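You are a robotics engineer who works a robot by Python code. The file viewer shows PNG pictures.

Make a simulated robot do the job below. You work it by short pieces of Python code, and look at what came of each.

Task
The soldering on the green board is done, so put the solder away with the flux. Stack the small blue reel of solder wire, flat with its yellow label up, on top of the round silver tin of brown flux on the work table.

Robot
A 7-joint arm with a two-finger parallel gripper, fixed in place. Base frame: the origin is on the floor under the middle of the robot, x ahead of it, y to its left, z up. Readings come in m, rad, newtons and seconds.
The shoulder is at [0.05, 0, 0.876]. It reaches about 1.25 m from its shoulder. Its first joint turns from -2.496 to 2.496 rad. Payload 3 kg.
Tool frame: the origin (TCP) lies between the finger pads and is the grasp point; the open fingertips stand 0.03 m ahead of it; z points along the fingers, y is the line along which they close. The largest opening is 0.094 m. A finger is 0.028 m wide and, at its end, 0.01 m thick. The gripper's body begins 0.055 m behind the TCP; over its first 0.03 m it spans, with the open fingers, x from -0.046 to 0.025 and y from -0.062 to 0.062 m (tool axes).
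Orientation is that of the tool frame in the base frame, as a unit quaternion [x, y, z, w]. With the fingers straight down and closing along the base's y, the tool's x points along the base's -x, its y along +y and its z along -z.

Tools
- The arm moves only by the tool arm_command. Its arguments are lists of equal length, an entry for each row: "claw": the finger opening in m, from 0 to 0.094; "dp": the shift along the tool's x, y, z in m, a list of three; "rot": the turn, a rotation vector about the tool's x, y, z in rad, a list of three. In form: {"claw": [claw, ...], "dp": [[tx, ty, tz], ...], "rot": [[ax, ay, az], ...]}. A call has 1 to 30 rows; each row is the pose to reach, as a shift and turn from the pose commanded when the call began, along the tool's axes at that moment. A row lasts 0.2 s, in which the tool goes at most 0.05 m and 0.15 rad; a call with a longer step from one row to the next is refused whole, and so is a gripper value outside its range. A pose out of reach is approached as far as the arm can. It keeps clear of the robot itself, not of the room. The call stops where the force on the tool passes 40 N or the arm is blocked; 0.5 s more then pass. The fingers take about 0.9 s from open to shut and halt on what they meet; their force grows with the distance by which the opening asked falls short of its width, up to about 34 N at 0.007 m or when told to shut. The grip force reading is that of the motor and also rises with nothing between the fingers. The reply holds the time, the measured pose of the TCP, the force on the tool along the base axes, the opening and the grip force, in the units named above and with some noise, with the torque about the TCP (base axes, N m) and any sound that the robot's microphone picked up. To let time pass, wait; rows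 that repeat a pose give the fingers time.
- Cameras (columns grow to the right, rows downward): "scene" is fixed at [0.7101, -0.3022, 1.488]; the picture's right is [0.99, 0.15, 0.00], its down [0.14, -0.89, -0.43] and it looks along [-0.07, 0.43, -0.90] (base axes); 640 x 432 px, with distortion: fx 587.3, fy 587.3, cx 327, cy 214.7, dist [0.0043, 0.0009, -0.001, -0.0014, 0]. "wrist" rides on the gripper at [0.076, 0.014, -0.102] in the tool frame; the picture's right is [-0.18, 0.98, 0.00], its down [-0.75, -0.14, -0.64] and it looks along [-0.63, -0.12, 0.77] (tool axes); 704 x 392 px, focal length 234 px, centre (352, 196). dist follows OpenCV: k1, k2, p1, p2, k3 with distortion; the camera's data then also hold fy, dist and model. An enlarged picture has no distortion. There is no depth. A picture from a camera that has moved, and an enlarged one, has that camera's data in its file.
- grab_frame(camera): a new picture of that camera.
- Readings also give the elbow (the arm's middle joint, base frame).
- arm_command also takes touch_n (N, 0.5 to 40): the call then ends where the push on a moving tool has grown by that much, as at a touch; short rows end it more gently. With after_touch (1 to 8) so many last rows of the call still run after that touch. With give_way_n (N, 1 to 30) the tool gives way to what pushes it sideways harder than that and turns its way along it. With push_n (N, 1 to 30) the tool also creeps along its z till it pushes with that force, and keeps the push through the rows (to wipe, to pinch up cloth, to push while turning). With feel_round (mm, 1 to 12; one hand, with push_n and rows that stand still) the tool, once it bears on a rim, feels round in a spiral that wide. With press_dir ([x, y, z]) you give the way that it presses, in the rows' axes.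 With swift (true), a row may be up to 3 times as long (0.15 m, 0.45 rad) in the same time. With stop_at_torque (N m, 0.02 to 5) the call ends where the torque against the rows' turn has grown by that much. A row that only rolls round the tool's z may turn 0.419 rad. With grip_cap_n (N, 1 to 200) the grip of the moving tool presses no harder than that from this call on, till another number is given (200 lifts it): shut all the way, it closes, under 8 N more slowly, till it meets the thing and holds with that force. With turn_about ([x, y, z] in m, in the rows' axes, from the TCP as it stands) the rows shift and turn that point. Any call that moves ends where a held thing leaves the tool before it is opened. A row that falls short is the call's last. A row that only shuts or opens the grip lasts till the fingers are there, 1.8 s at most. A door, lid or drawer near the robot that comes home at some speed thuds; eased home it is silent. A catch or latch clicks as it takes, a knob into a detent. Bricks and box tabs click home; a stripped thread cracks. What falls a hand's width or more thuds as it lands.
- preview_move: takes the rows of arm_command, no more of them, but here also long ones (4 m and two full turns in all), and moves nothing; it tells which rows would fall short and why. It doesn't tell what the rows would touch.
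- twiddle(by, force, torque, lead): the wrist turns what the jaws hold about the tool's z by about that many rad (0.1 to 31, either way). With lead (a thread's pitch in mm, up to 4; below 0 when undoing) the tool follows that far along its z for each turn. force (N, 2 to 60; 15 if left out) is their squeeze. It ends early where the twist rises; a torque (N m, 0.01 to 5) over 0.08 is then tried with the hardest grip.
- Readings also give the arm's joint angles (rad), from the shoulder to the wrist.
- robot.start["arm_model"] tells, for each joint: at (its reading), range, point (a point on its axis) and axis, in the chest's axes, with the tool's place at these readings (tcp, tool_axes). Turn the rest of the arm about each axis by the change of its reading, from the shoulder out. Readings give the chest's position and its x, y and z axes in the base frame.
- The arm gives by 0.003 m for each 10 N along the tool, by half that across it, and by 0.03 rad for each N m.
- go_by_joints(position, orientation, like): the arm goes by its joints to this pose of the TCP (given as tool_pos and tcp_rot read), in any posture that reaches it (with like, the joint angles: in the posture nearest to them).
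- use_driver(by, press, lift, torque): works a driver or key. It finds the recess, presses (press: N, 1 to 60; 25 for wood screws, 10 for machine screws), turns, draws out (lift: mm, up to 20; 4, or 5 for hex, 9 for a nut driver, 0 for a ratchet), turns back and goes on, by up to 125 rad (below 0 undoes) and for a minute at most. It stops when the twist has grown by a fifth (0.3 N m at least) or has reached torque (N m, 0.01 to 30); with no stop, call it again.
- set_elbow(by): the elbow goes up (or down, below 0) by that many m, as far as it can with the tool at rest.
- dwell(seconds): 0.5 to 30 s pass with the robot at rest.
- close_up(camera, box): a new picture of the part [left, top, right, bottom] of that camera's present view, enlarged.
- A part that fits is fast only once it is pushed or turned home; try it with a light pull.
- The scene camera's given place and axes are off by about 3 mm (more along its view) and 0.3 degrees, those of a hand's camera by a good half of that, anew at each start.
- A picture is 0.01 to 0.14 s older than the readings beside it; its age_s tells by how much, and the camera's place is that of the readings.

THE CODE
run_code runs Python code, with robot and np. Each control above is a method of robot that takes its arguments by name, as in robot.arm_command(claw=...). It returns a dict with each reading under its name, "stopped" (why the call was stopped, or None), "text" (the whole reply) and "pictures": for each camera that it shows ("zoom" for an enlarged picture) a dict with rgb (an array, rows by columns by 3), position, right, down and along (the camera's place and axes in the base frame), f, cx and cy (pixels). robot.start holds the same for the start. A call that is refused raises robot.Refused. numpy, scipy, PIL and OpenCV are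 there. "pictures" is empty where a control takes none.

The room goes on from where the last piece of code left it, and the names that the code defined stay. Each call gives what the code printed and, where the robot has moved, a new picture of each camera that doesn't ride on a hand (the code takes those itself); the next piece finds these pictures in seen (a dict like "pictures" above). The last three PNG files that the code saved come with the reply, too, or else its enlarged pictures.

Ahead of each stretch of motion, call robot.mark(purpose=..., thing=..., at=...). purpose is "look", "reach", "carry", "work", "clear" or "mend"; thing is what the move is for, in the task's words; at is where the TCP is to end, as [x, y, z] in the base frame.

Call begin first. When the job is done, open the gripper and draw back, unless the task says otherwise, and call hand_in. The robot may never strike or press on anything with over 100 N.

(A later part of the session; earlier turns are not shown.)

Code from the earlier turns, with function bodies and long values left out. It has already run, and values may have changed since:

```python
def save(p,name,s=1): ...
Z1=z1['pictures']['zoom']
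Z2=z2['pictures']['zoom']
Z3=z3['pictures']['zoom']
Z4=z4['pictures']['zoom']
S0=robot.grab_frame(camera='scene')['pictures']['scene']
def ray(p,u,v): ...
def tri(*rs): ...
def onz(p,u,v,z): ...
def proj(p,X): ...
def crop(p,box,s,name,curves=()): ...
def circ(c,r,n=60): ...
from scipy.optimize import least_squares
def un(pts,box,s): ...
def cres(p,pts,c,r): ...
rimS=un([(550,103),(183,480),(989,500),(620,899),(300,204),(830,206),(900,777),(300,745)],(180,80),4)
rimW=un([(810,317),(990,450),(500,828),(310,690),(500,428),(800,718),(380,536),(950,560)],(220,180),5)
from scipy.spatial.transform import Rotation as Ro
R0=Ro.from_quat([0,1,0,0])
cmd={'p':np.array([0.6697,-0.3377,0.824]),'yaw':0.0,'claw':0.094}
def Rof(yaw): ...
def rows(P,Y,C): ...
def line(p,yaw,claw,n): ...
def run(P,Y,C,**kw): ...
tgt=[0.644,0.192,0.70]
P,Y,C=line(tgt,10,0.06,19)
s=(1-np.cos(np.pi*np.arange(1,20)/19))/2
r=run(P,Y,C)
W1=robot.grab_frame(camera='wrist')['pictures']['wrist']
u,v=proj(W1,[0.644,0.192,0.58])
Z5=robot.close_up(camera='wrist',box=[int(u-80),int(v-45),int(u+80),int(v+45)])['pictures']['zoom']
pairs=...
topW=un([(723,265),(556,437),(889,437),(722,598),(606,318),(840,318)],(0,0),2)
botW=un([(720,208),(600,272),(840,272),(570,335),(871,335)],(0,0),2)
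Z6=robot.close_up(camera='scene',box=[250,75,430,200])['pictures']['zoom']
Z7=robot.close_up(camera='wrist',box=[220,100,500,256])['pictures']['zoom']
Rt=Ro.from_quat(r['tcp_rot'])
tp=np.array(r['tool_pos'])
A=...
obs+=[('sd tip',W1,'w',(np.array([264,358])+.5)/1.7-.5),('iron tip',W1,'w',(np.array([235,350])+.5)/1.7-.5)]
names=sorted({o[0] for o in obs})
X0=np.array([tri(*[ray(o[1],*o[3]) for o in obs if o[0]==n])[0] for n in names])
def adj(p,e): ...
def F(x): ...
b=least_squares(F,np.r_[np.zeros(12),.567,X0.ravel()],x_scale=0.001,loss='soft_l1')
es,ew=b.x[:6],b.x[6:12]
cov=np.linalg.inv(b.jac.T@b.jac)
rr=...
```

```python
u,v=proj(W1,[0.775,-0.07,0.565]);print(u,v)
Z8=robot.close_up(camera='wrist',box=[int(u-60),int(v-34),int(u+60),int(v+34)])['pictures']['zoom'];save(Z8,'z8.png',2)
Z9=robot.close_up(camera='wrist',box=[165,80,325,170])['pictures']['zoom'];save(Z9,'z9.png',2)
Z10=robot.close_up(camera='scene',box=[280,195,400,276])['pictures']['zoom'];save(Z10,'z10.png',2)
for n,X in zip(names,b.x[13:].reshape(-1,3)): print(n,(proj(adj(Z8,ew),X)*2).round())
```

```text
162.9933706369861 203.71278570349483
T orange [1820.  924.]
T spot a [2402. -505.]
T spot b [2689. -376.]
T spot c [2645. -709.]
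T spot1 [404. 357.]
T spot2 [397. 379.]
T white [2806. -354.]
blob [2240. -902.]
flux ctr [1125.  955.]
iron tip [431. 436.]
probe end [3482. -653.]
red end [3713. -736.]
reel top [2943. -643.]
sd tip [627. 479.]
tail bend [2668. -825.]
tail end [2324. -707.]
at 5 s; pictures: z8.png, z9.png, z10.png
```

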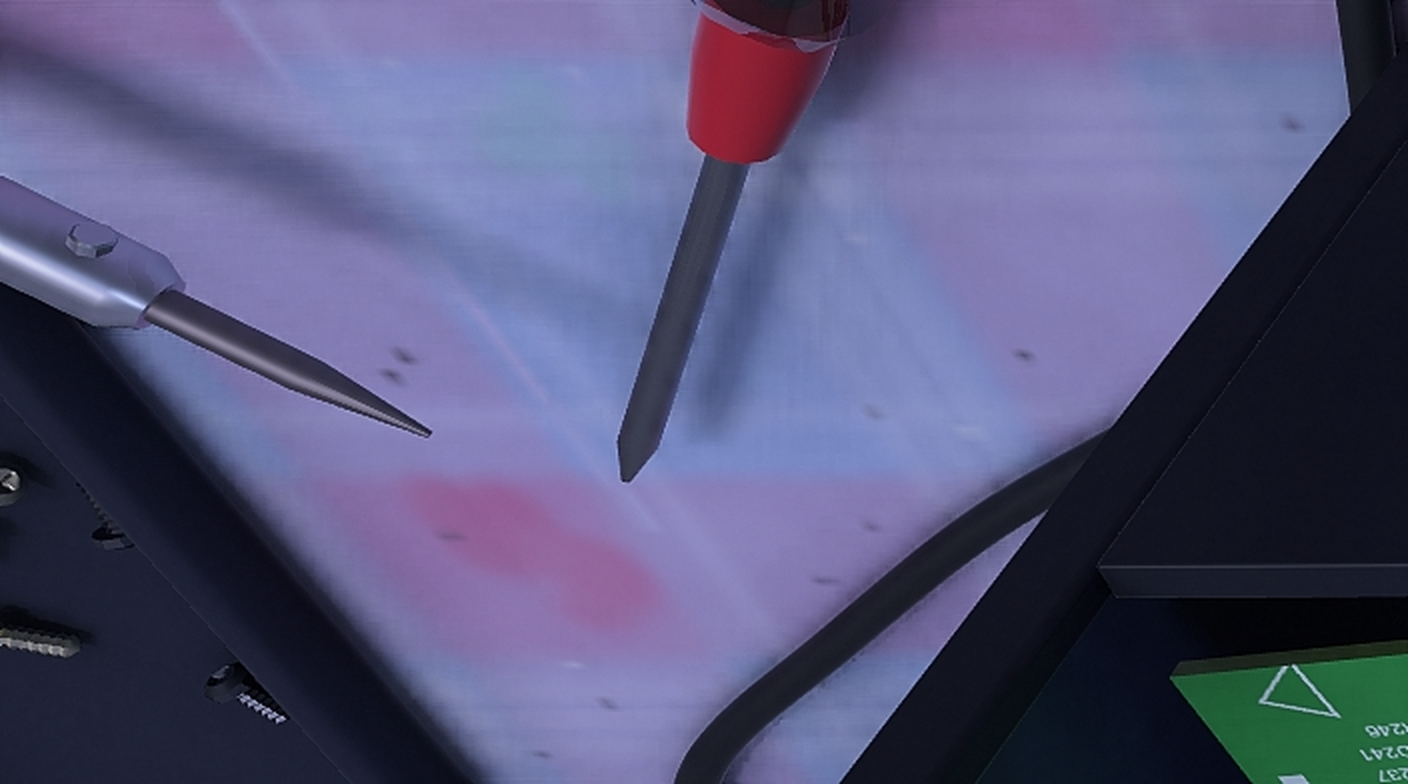

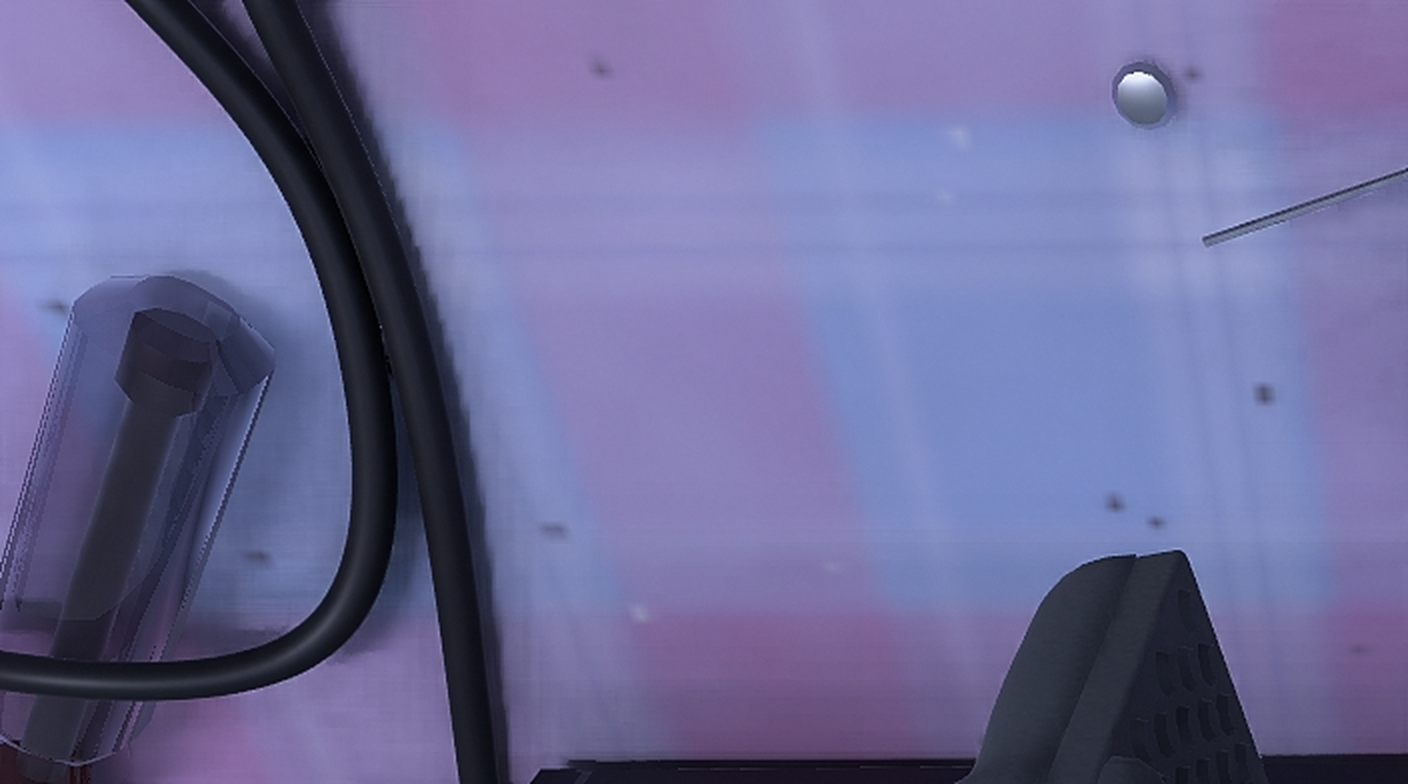

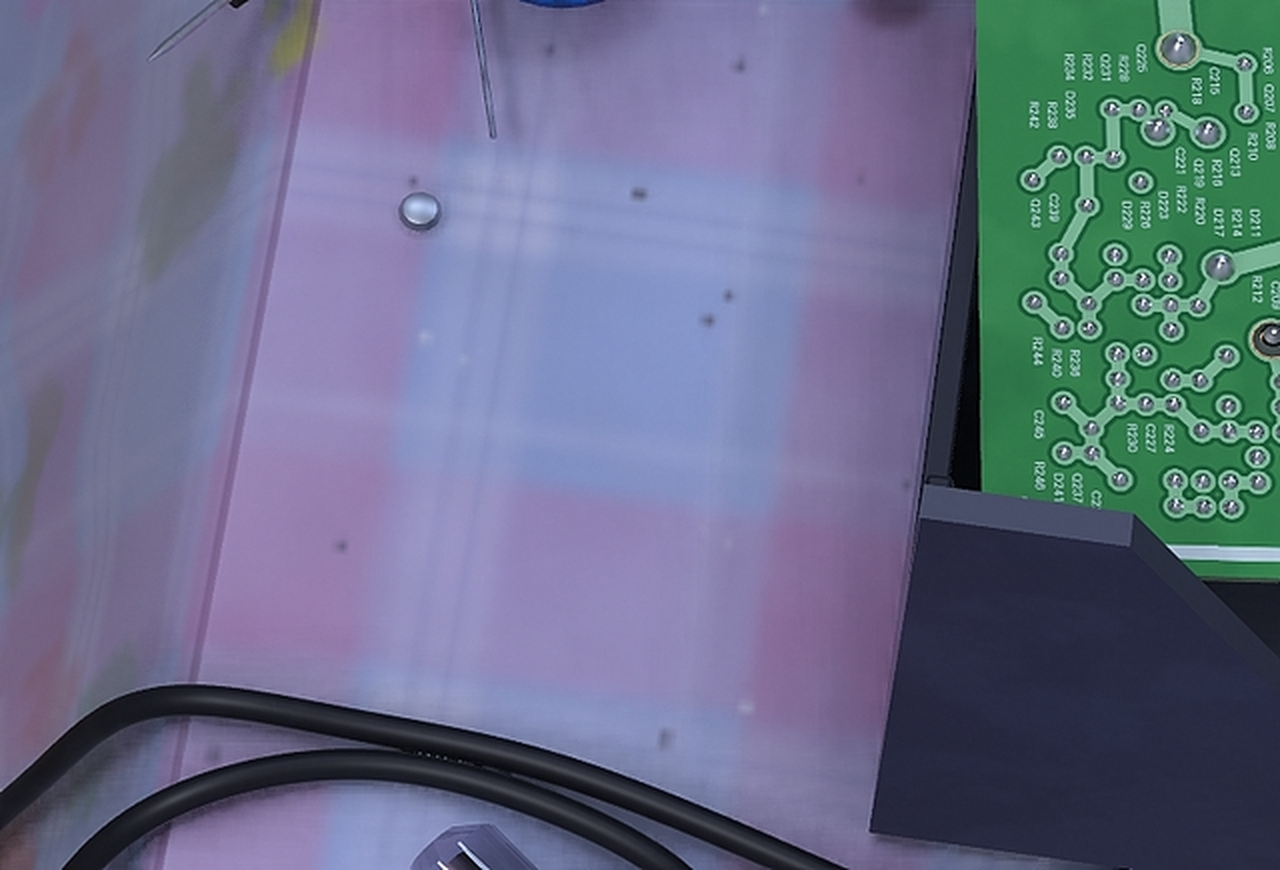

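```python
obs=[o for o in obs if o[1] is not W1 and o[0] not in('probe end','red end')]
h=lambda a,s=2:(np.array(a)+.5)/s-.5
for n,a in {'T spot1':(403,356),'T spot2':(392,376),'iron tip':(431,434),'sd tip':(627,481),'T s4':(452,537),'T s5':(1023,355)}.items(): obs.append((n,Z8,'w',h(a)))
obs+=[('T s4',Z3,'w',h((258,246),1.5)),('T s5',Z3,'w',h((632,85),1.5))]
for n,(a,c) in {'T s6':((600,68),(341,546)),'T s7':((1114,502),(708,320)),'T s8':((1156,522),(728,296)),'T s9':((553,530),(664,739)),'T s10':((640,612),(746,707)),'T s11':((1192,74),(413,180)),'T s12':((958,135),(426,338))}.items():
    obs+=[(n,Z9,'w',h(a)),(n,Z10,'s',h(c))]
names=sorted({o[0] for o in obs})
X0=np.array([tri(*[ray(o[1],*o[3]) for o in obs if o[0]==n])[0] for n in names])
b=least_squares(F,np.r_[np.zeros(12),.567,X0.ravel()],x_scale=0.001,loss='soft_l1')
es,ew=b.x[:6],b.x[6:12];print(es.round(4),ew.round(4),'table',b.x[12],'cost',b.cost,np.abs(b.fun).max())
cov=np.linalg.inv(b.jac.T@b.jac);print('sd table',cov[12,12]**.5)
for n,X,x0 in zip(names,b.x[13:].reshape(-1,3),X0): print(n,X.round(4),x0)
rr=least_squares(lambda x:np.r_[cres(adj(Z2,es),rimS,x[:3],x[3]),cres(adj(Z3,ew),rimW,x[:3],x[3])],[.857,-.05,.597,.025]);print('rim inner',rr.x,np.abs(rr.fun).max())
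```

```text
[ 0.0019  0.0002 -0.0008 -0.0015  0.0034  0.0021] [-0.0003  0.0017  0.0007 -0.001  -0.0001 -0.0031] table 0.5633396083217223 cost 4.129767973480199 1.3777609360475178
sd table 0.0017525699547321324
T orange [0.8821 0.0318 0.5634] [0.8773 0.0307 0.5669]
T s10 [0.6987 0.0567 0.5633] [0.6943 0.058  0.5644]
T s11 [0.6325 0.1401 0.5634] [0.6282 0.1408 0.5658]
T s12 [0.6388 0.1125 0.5633] [0.6347 0.1134 0.5647]
T s4 [ 0.8028 -0.1192  0.5633] [ 0.8006 -0.1184  0.5626]
T s5 [ 0.7734 -0.0334  0.5633] [ 0.7714 -0.0326  0.563 ]
T s6 [0.6312 0.0743 0.5633] [0.6271 0.0755 0.5642]
T s7 [0.6837 0.1224 0.5633] [0.6791 0.1233 0.5656]
T s8 [0.6864 0.1272 0.5633] [0.6818 0.1281 0.5656]
T s9 [0.6867 0.0494 0.5634] [0.6824 0.0508 0.5644]
T spot a [0.6695 0.1433 0.5633] [0.665  0.144  0.5658]
T spot b [0.6827 0.1692 0.5634] [0.6779 0.1694 0.5667]
T spot c [0.6511 0.1673 0.5633] [0.6466 0.1676 0.5665]
T spot1 [ 0.773  -0.1072  0.5633] [ 0.7697 -0.106   0.5631]
T spot2 [ 0.7762 -0.1102  0.5634] [ 0.7729 -0.109   0.5633]
T white [0.6851 0.1803 0.5633] [0.6802 0.1804 0.5669]
blob [0.6343 0.1344 0.5644] [0.6301 0.1352 0.5665]
flux ctr [ 0.8623 -0.0502  0.583 ] [ 0.8578 -0.0507  0.586 ]
iron tip [ 0.7631 -0.0802  0.5881] [ 0.7598 -0.079   0.5881]
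reel top [0.6492 0.1933 0.585 ] [0.6446 0.1932 0.5889]
sd tip [ 0.7844 -0.0807  0.5726] [ 0.781  -0.0796  0.5726]
tail bend [0.6374 0.171  0.576 ] [0.6331 0.1713 0.5791]
tail end [0.6454 0.1423 0.5792] [0.6411 0.1429 0.5816]
rim inner [ 0.86162207 -0.05036071  0.59495107  0.02546149] 0.0005338750505128227
at 5 s; pictures: none, as the robot has not moved
```

```python
robot.mark(purpose='reach',thing='small blue reel of solder wire',at=[0.649,0.1935,0.606])
r=run(*line([0.649,0.1935,0.624],18,0.052,5))
W2=robot.grab_frame(camera='wrist')['pictures']['wrist']
u,v=proj(W2,[0.649,0.193,0.58])
Z11=robot.close_up(camera='wrist',box=[int(u-100),int(v-56),int(u+100),int(v+56)])['pictures']['zoom']
crop(adj(Z11,ew),(0,0,704,392),2,'z11.png',[(circ([.6492,.1933,.585],.0179),(255,0,0)),(circ([.6492,.1933,.5633],.0179),(0,255,0))])
Z12=robot.close_up(camera='scene',box=[260,120,420,228])['pictures']['zoom'];save(Z12,'z12.png',2)
```

```text
time: 6.7
tool_pos: [0.6476, 0.1922, 0.6227]
tcp_rot: [-0.156, 0.988, 0.002, -0.001]
wrist_force: [0.6, 0.6, -1.3]
ft_torque: [0.0, 0.01, 0.01]
opening: 0.0521
grip_force: 0.1
joint angles: [-0.161, 0.387, -0.173, 0.379, 0.291, 0.155, -0.096]
elbow: [0.5487, 0.1826, 1.1086]
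joints allow a turn about the tool's z of: [3.142, -3.142]
chest position: [-0.0001, -0.0126, 0.9631]
chest axes: [[1.0, -0.0002, -0.0001], [0.0002, 0.9999, 0.0125], [0.0001, -0.0125, 0.9999]]
at 7 s; pictures: scene, z11.png, z12.png
```

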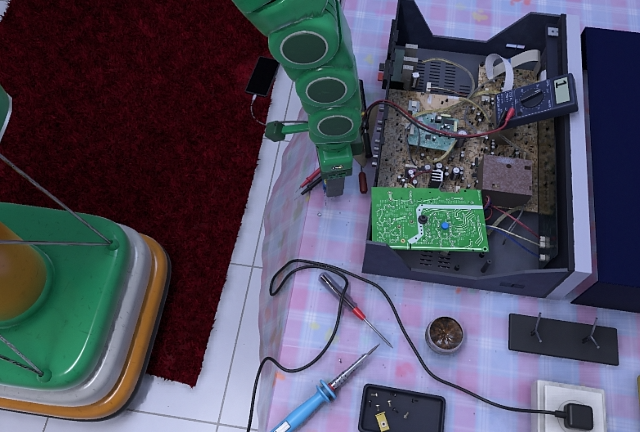

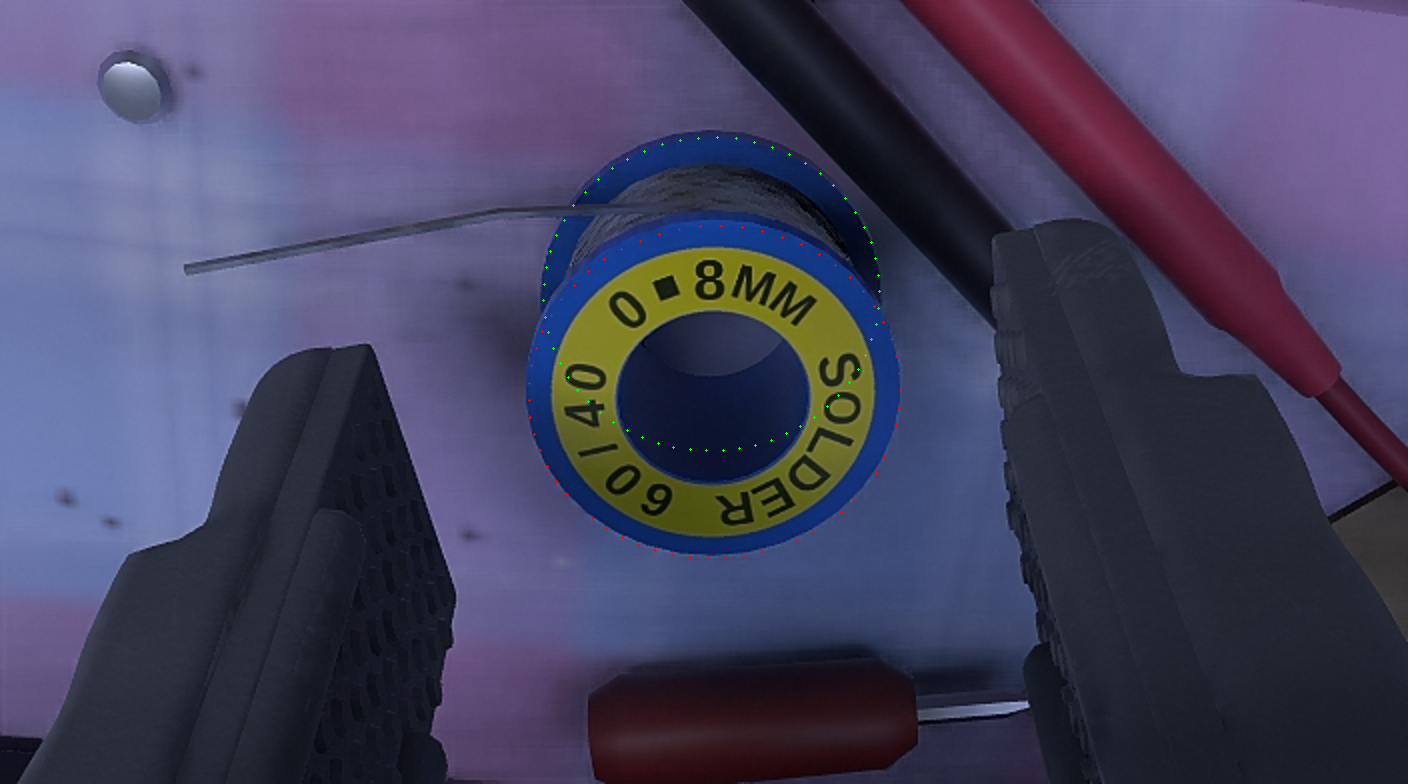

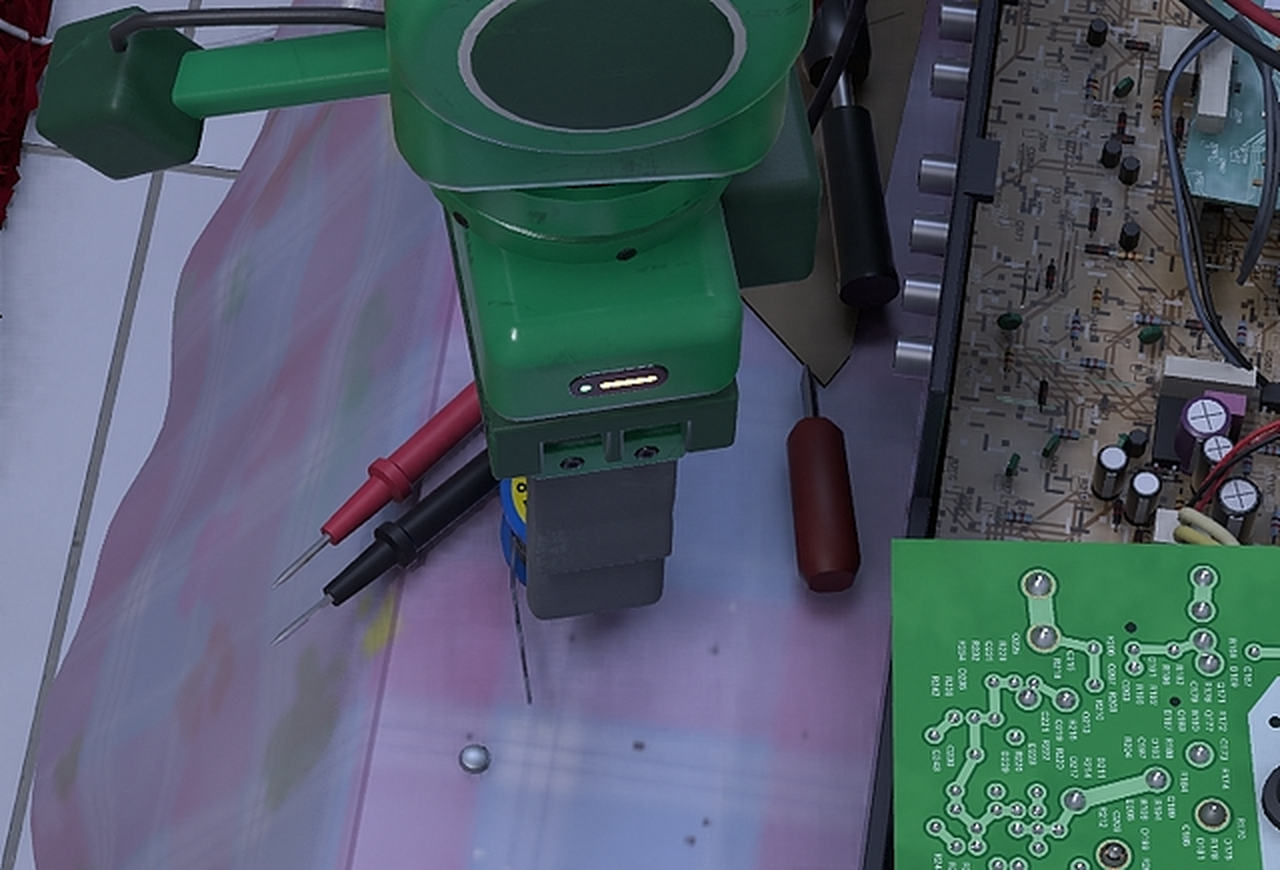

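```python
r=run(*line([0.6497,0.1943,0.607],18,0.052,4),touch_n=4)
print(r['stopped'])
if not r['stopped']:
    r=run([cmd['p']],[18],[0.0],grip_cap_n=15)
W3=robot.grab_frame(camera='wrist')['pictures']['wrist']
u,v=proj(W3,[0.649,0.193,0.58]);BOX=[int(u-100),int(v-56),int(u+100),int(v+56)]
Z13=robot.close_up(camera='wrist',box=BOX)['pictures']['zoom']
crop(adj(Z13,ew),(0,0,704,392),2,'z13.png',[(circ([.6492,.1933,.585],.0179),(255,0,0)),(circ([.6492,.1933,.5633],.0179),(0,255,0))])
Z14=robot.close_up(camera='scene',box=[260,120,420,228])['pictures']['zoom'];save(Z14,'z14.png',2)
```

```text
time: 8.6
tool_pos: [0.6486, 0.1921, 0.6056]
tcp_rot: [-0.156, 0.988, 0.002, -0.001]
wrist_force: [0.1, -0.1, 0.4]
ft_torque: [0.01, 0.03, 0.01]
opening: 0.0521
grip_force: 0.1
joint angles: [-0.148, 0.4, -0.18, 0.372, 0.279, 0.152, -0.08]
elbow: [0.5505, 0.1813, 1.0925]
joints allow a turn about the tool's z of: [3.142, -3.142]
chest position: [-0.0001, -0.0126, 0.9631]
chest axes: [[1.0, -0.0002, -0.0001], [0.0002, 0.9999, 0.0125], [0.0001, -0.0125, 0.9999]]
None
time: 10.8
tool_pos: [0.6496, 0.1915, 0.6066]
tcp_rot: [-0.156, 0.988, -0.002, 0.0]
wrist_force: [0.5, 0.6, 1.4]
mean force: [0.04, 0.06, -0.06]
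ft_torque: [-0.02, 0.01, 0.0]
opening: 0.0346
grip_force: 12.9
joint angles: [-0.145, 0.4, -0.187, 0.372, 0.278, 0.152, -0.07]
elbow: [0.5459, 0.1809, 1.0919]
joints allow a turn about the tool's z of: [3.142, -3.142]
chest position: [-0.0001, -0.0126, 0.9631]
chest axes: [[1.0, -0.0002, -0.0001], [0.0002, 0.9999, 0.0125], [0.0001, -0.0125, 0.9999]]
at 11 s; pictures: scene, z13.png, z14.png
```

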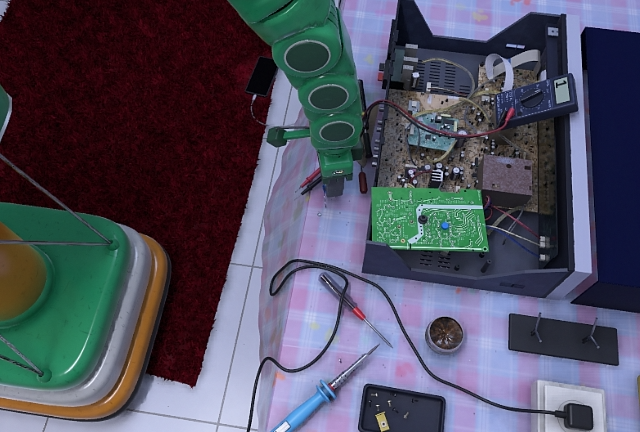

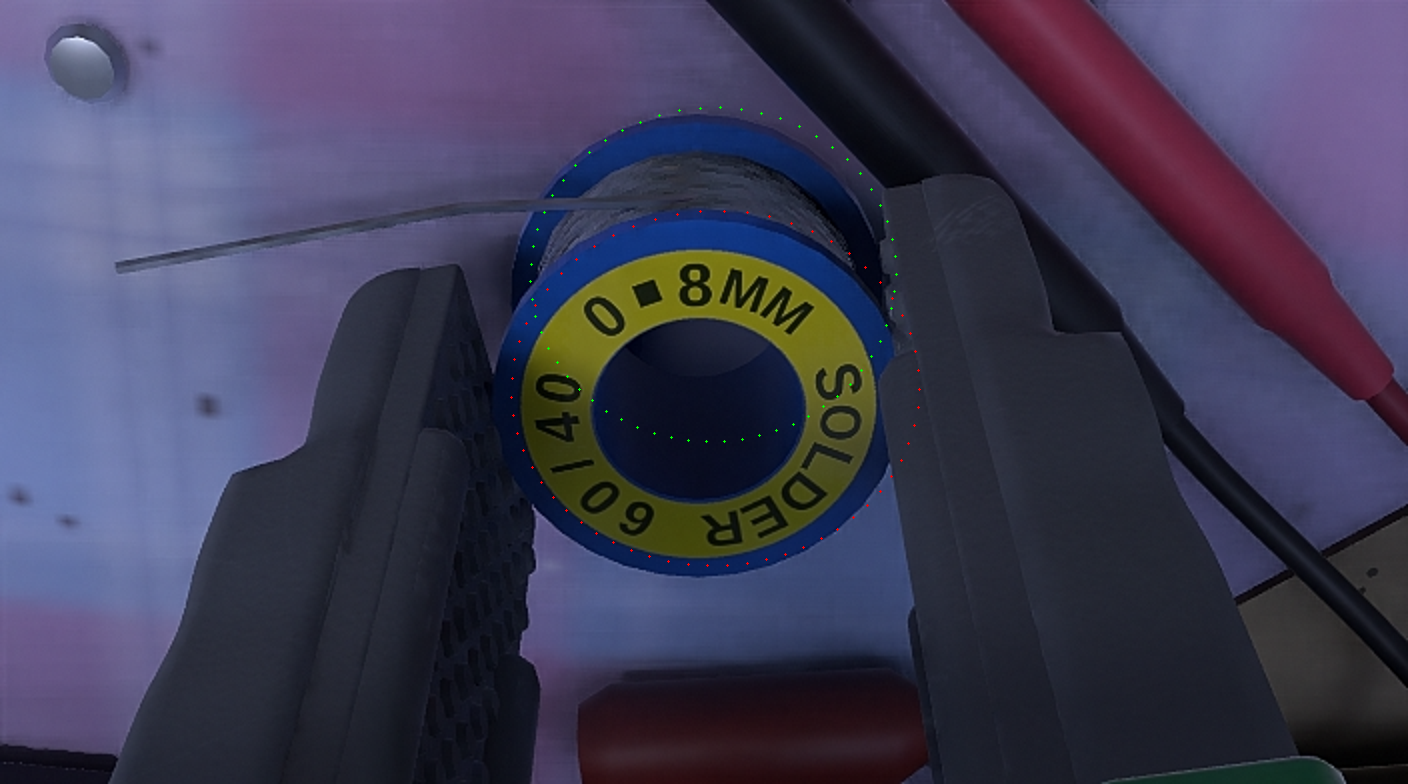

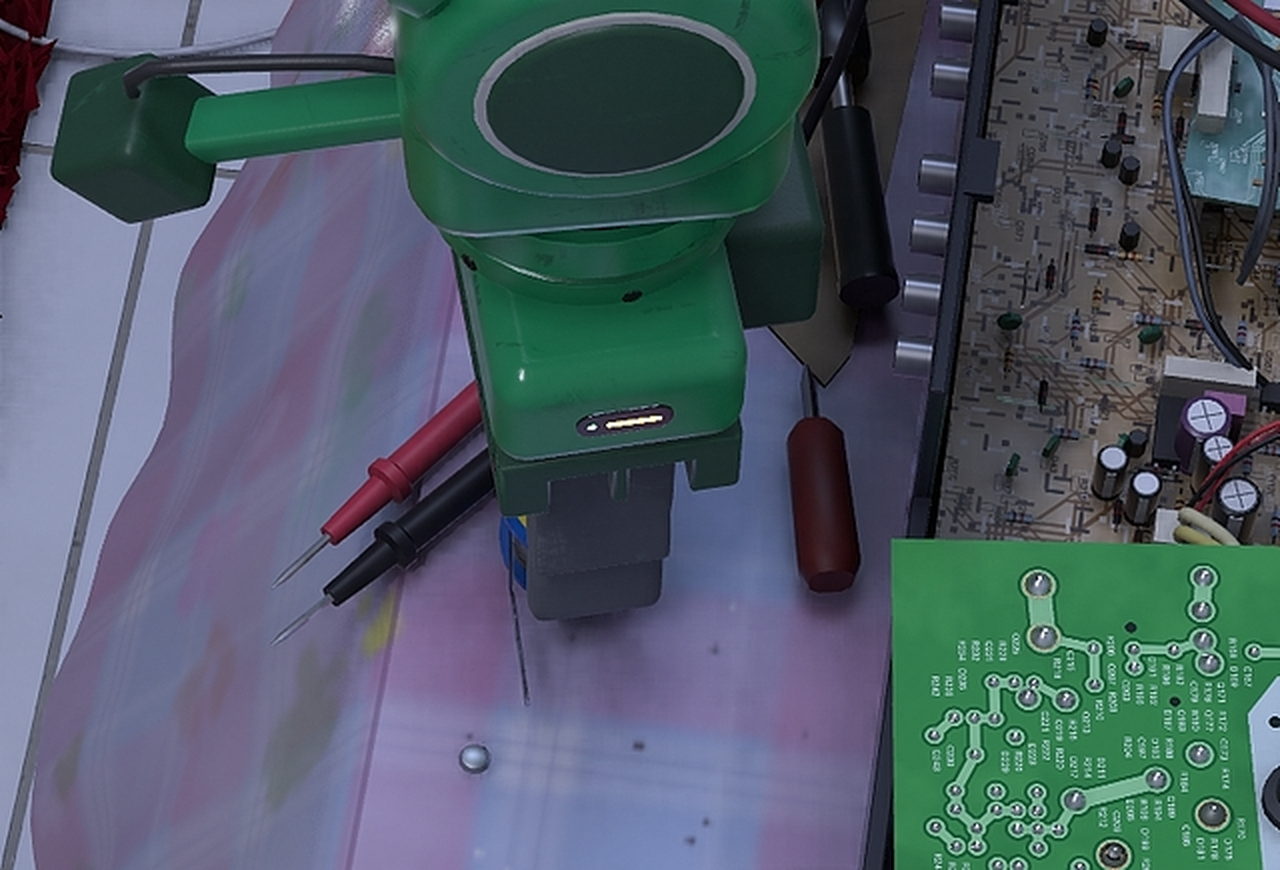

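```python
from math import comb
def bez(cp,n):
    cp=np.array(cp,float);m=len(cp)-1;t=np.linspace(0,1,600)[:,None]
    B=sum(comb(m,i)*t**i*(1-t)**(m-i)*cp[i] for i in range(m+1))
    L=np.r_[0,np.cumsum(np.linalg.norm(np.diff(B,axis=0),axis=1))]
    s=(1-np.cos(np.pi*np.arange(1,n+1)/n))/2*L[-1]
    return [np.array([np.interp(k,L,B[:,j]) for j in range(3)]) for k in s]
P=bez([cmd['p'],[.65,.194,.78],[.57,-.12,.75],[.8616,-.05,.77],[.8616,-.05,.655]],18)
for p in P:
    d=np.hypot(max(0.715-p[0],0),max(0.038-p[1],0));print(p.round(3),'side gap to case',round(d,3),'reel bottom',round(p[2]-.043,3))
pv=robot.preview_move(**rows(P,[18]*18,[0.0]*18))['text'];print(pv)
if 'every row' in pv:
    robot.mark(purpose='carry',thing='small blue reel of solder wire',at=[.8616,-.05,.63])
    r=run(P,[18]*18,[0.0]*18)
    W4=robot.grab_frame(camera='wrist')['pictures']['wrist'];save(W4,'w.png',1.5)
    Z15=robot.close_up(camera='wrist',box=[BOX[0],BOX[1]-15,BOX[2],BOX[3]-15])['pictures']['zoom']
    crop(adj(Z15,ew),(0,0,704,392),2,'z15.png',[(circ(rr.x[:3],rr.x[3]),(255,0,0))])
    Z16=robot.close_up(camera='scene',box=[370,270,530,378])['pictures']['zoom'];save(Z16,'z16.png',2)
```

```text
[0.65  0.194 0.611] side gap to case 0.065 reel bottom 0.568
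[0.649 0.193 0.622] side gap to case 0.066 reel bottom 0.579
[0.649 0.189 0.64 ] side gap to case 0.066 reel bottom 0.597
[0.647 0.179 0.663] side gap to case 0.068 reel bottom 0.62
[0.644 0.16  0.687] side gap to case 0.071 reel bottom 0.644
[0.643 0.131 0.709] side gap to case 0.072 reel bottom 0.666
[0.646 0.096 0.727] side gap to case 0.069 reel bottom 0.684
[0.655 0.056 0.739] side gap to case 0.06 reel bottom 0.696
[0.673 0.017 0.746] side gap to case 0.047 reel bottom 0.703
[ 0.702 -0.016  0.748] side gap to case 0.055 reel bottom 0.705
[ 0.738 -0.038  0.743] side gap to case 0.076 reel bottom 0.7
[ 0.775 -0.05   0.734] side gap to case 0.088 reel bottom 0.691
[ 0.808 -0.054  0.721] side gap to case 0.092 reel bottom 0.678
[ 0.835 -0.054  0.705] side gap to case 0.092 reel bottom 0.662
[ 0.852 -0.052  0.687] side gap to case 0.09 reel bottom 0.644
[ 0.86 -0.05  0.67] side gap to case 0.088 reel bottom 0.627
[ 0.861 -0.05   0.659] side gap to case 0.088 reel bottom 0.616
[ 0.862 -0.05   0.655] side gap to case 0.088 reel bottom 0.612
every row is in reach
time: 14.8
tool_pos: [0.8603, -0.0503, 0.6554]
tcp_rot: [-0.156, 0.988, -0.001, 0.001]
wrist_force: [0.4, -0.4, -1.5]
ft_torque: [-0.01, 0.0, -0.02]
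opening: 0.0346
grip_force: 12.9
joint angles: [0.175, 0.497, -0.091, 0.133, 0.0, 0.372, -0.309]
elbow: [0.6393, -0.0371, 1.0504]
joints allow a turn about the tool's z of: [3.491, -2.793]
chest position: [-0.0001, -0.0126, 0.9631]
chest axes: [[1.0, -0.0002, -0.0001], [0.0002, 0.9999, 0.0125], [0.0001, -0.0125, 0.9999]]
at 15 s; pictures: scene, w.png, z15.png, z16.png
```

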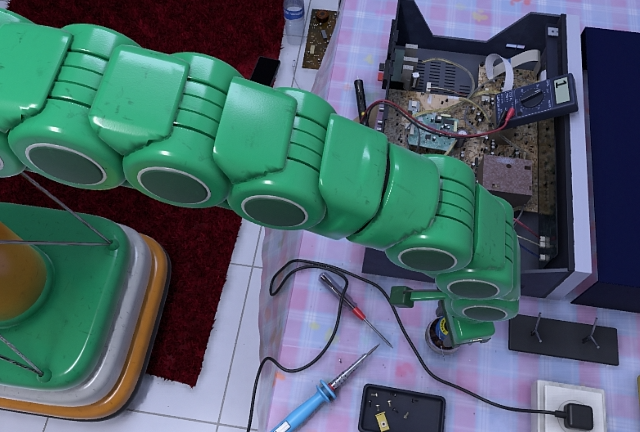

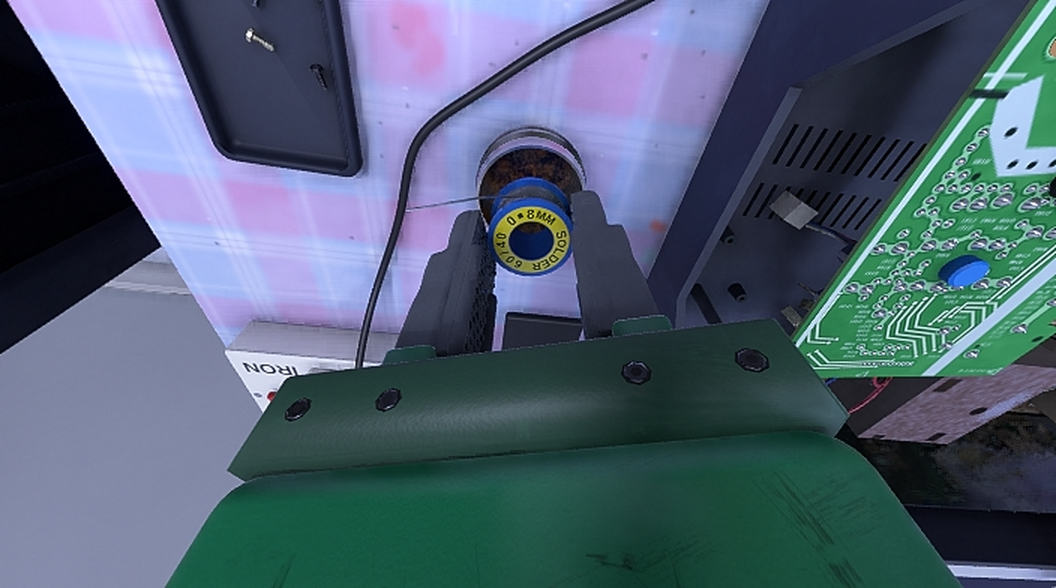

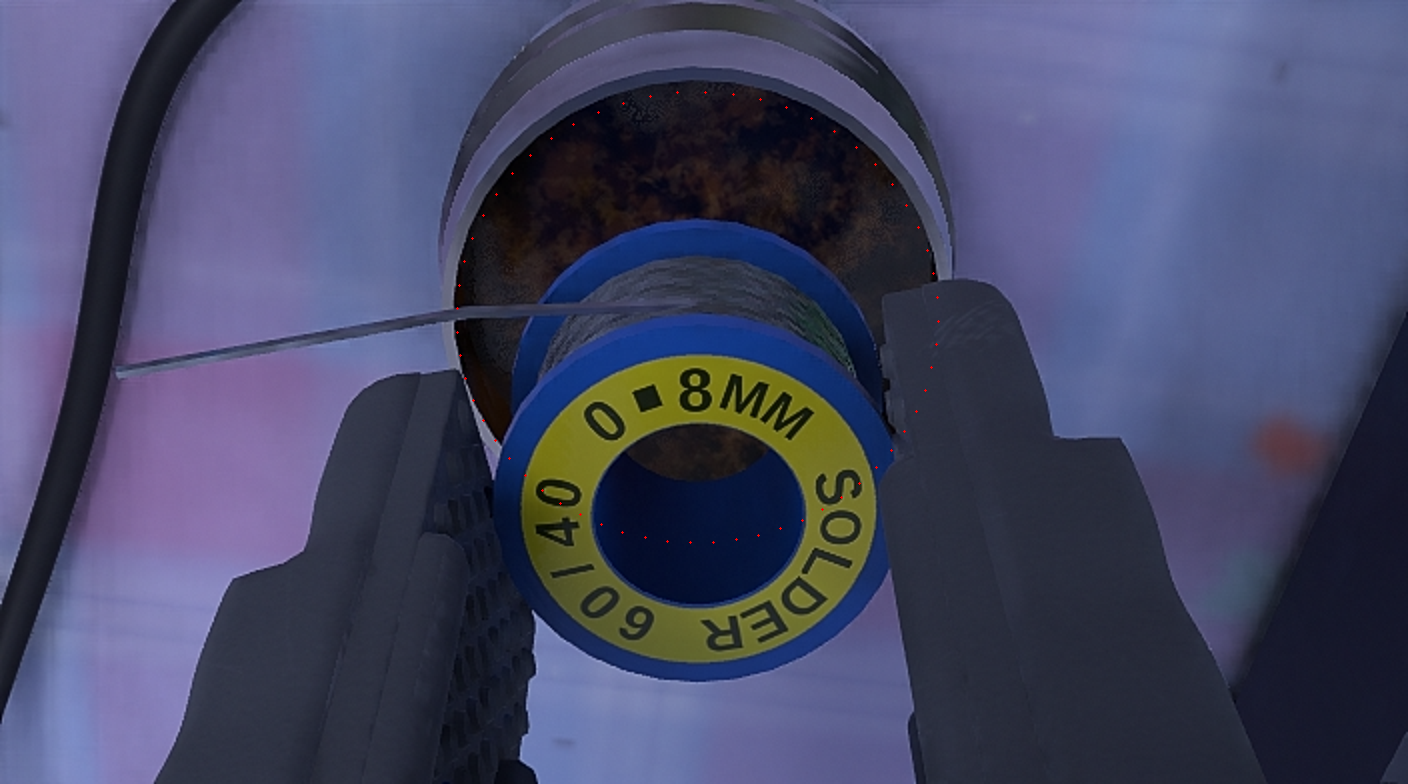

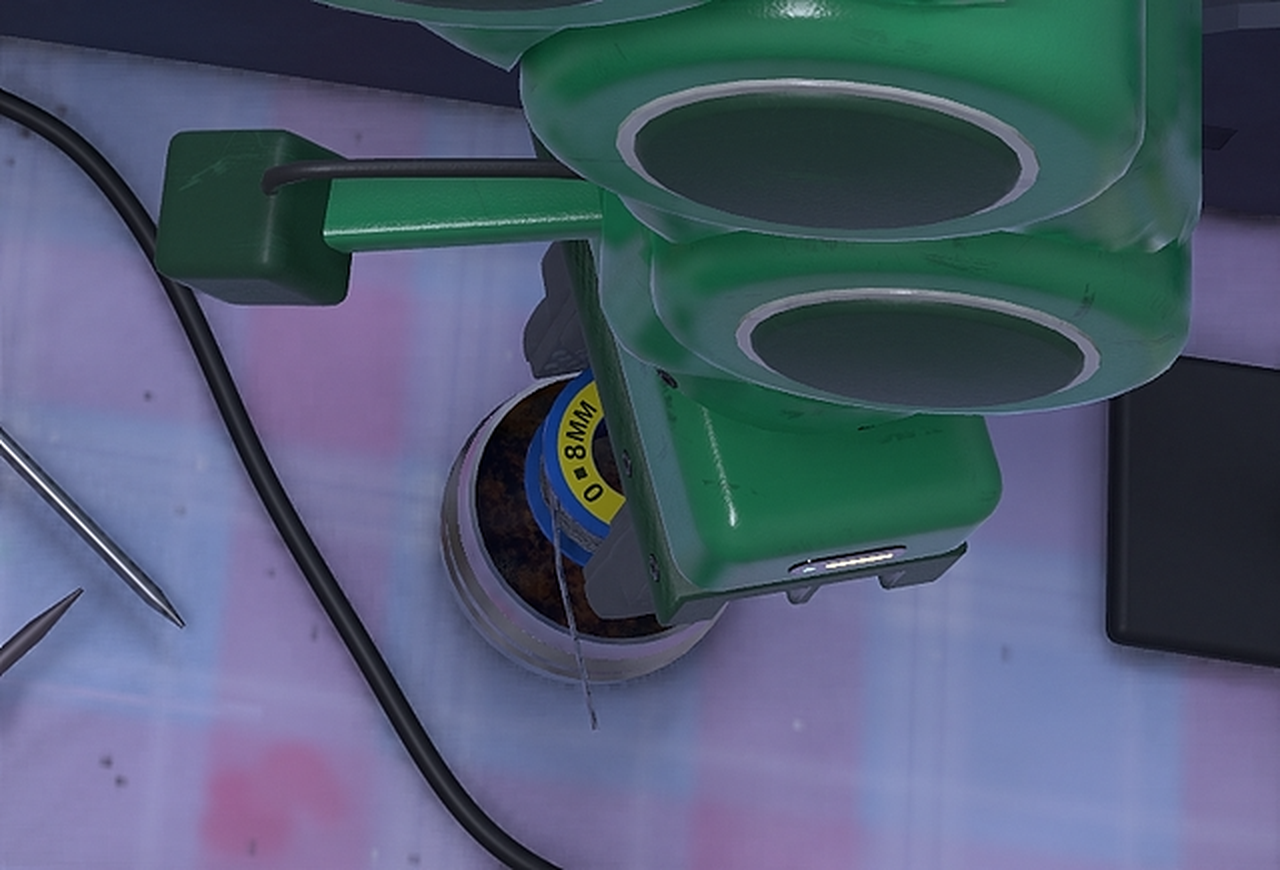

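```python
Q=adj(Z15,ew)
rimQ=h([(697,80),(454,300),(936,265),(520,152),(870,152),(600,100),(800,103),(475,410)])
a=least_squares(lambda x:cres(Q,rimQ,x,.02546),[.86,-.05,.595]);print('rim',a.x,np.abs(a.fun).max())
topQ=h([(698,324),(494,510),(698,681),(560,380),(838,380),(560,633),(838,633)])
c=least_squares(lambda x:cres(Q,topQ,x,.0179),[.86,-.05,.634]);print('reel top',c.x,np.abs(c.fun).max())
botQ=h([(698,220),(512,395),(570,268),(826,268),(872,335)])
d=least_squares(lambda x:cres(Q,botQ,x,.0179),[.86,-.05,.612]);print('reel bottom',d.x,np.abs(d.fun).max())
print(Q['position'],Z15['position'])
```

```text
rim [ 0.86013335 -0.05067179  0.59678436] 0.00017602583477951614
reel top [ 0.86069711 -0.05045216  0.63277513] 0.00040074283768831015
reel bottom [ 0.8596628  -0.05067396  0.61287401] 6.751649380142347e-05
[ 0.78521551 -0.06126182  0.75717104] [ 0.7834 -0.0612  0.7566]
at 15 s; pictures: none, as the robot has not moved
```

```python
zs=[.651,.646,.642,.639,.637,.635,.6335,.632,.6305,.629,.6275,.626,.625]
P=[np.array([.8616,-.05,z]) for z in zs]
r=run(P,[18]*len(P),[0.0]*len(P),touch_n=2.5)
print(r['stopped'])
Z17=robot.close_up(camera='wrist',box=[BOX[0],BOX[1]-15,BOX[2],BOX[3]-15])['pictures']['zoom'];save(Z17,'z17.png',2)
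Z18=robot.close_up(camera='scene',box=[392,299,498,371])['pictures']['zoom'];save(Z18,'z18.png',2)
```

```text
time: 17.9
tool_pos: [0.8606, -0.051, 0.627]
tcp_rot: [-0.156, 0.988, 0.0, 0.001]
wrist_force: [0.3, 0.6, -0.3]
ft_torque: [0.04, -0.03, 0.01]
opening: 0.0346
grip_force: 12.8
joint angles: [0.173, 0.517, -0.087, 0.122, -0.01, 0.368, -0.307]
elbow: [0.6399, -0.0414, 1.0265]
joints allow a turn about the tool's z of: [3.491, -2.793]
chest position: [-0.0001, -0.0126, 0.9631]
chest axes: [[1.0, -0.0002, -0.0001], [0.0002, 0.9999, 0.0125], [0.0001, -0.0125, 0.9999]]
stopped in row 13: the force on the tool changed by as much as was asked; the commanded pose now lies on the row's line, as far along as the tool got
stopped in row 13: the force on the tool changed by as much as was asked; the commanded pose now lies on the row's line, as far along as the tool got
at 18 s; pictures: scene, z17.png, z18.png
```

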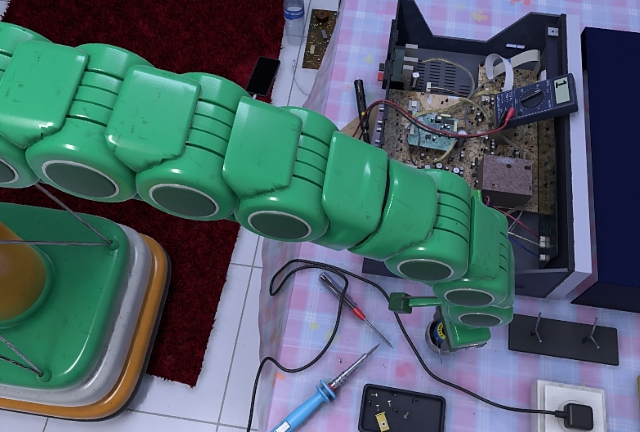

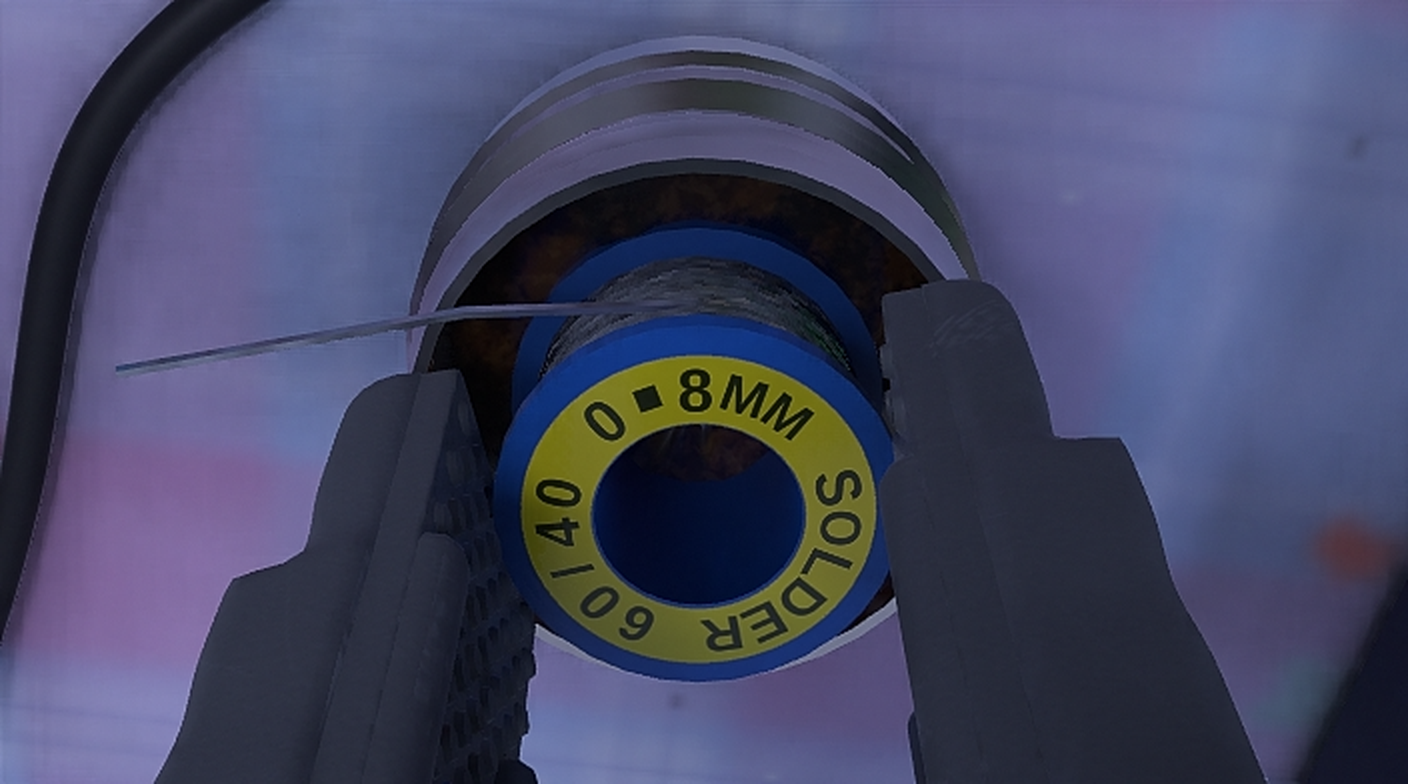

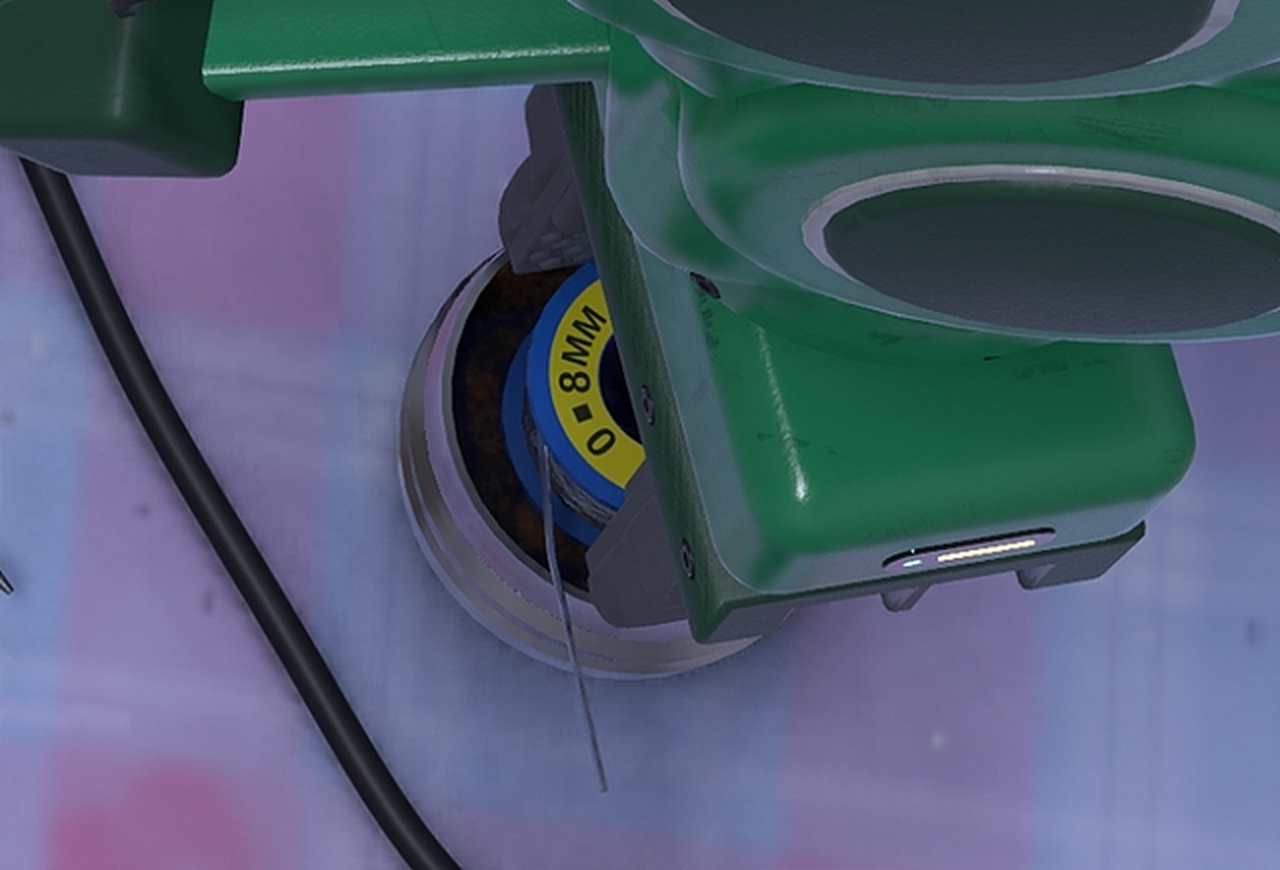

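```python
cmd['p']=np.array([.8616,-.05,.627])
robot.mark(purpose='clear',thing='small blue reel of solder wire',at=[.8616,-.05,.77])
r=run([cmd['p']],[18],[0.052])
r=run(*line([.8616,-.05,.77],18,0.052,7))
W5=robot.grab_frame(camera='wrist')['pictures']['wrist'];save(W5,'w.png',1.7)
u,v=proj(W5,[.86,-.05,.595])
Z19=robot.close_up(camera='wrist',box=[int(u-64),int(v-36),int(u+64),int(v+36)])['pictures']['zoom']
crop(adj(Z19,ew),(0,0,704,392),2,'z19.png',[(circ([.8608,-.0508,.595],.02546),(255,0,0)),(circ([.8608,-.0508,.6055],.0179),(0,255,0))])
Z20=robot.close_up(camera='scene',box=[392,299,498,371])['pictures']['zoom'];save(Z20,'z20.png',2)
```

```text
time: 18.5
tool_pos: [0.8606, -0.0514, 0.6269]
tcp_rot: [-0.156, 0.988, 0.0, 0.001]
wrist_force: [0.3, -0.5, 0.4]
mean force: [0.25, -0.02, -0.02]
ft_torque: [0.0, 0.0, -0.02]
opening: 0.0517
grip_force: 0.2
joint angles: [0.175, 0.517, -0.087, 0.122, -0.009, 0.368, -0.309]
elbow: [0.6399, -0.0414, 1.0265]
joints allow a turn about the tool's z of: [3.491, -2.793]
chest position: [-0.0001, -0.0126, 0.9631]
chest axes: [[1.0, -0.0002, -0.0001], [0.0002, 0.9999, 0.0125], [0.0001, -0.0125, 0.9999]]
time: 20.3
tool_pos: [0.8605, -0.0516, 0.7699]
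tcp_rot: [-0.156, 0.988, 0.0, 0.001]
wrist_force: [0.1, -0.2, -1.1]
ft_torque: [-0.02, 0.0, 0.0]
opening: 0.0517
grip_force: 0.0
joint angles: [0.171, 0.435, -0.089, 0.148, 0.038, 0.412, -0.325]
elbow: [0.6267, -0.0346, 1.1424]
joints allow a turn about the tool's z of: [3.491, -2.793]
chest position: [-0.0001, -0.0126, 0.9631]
chest axes: [[1.0, -0.0002, -0.0001], [0.0002, 0.9999, 0.0125], [0.0001, -0.0125, 0.9999]]
at 20 s; pictures: scene, w.png, z19.png, z20.png
```

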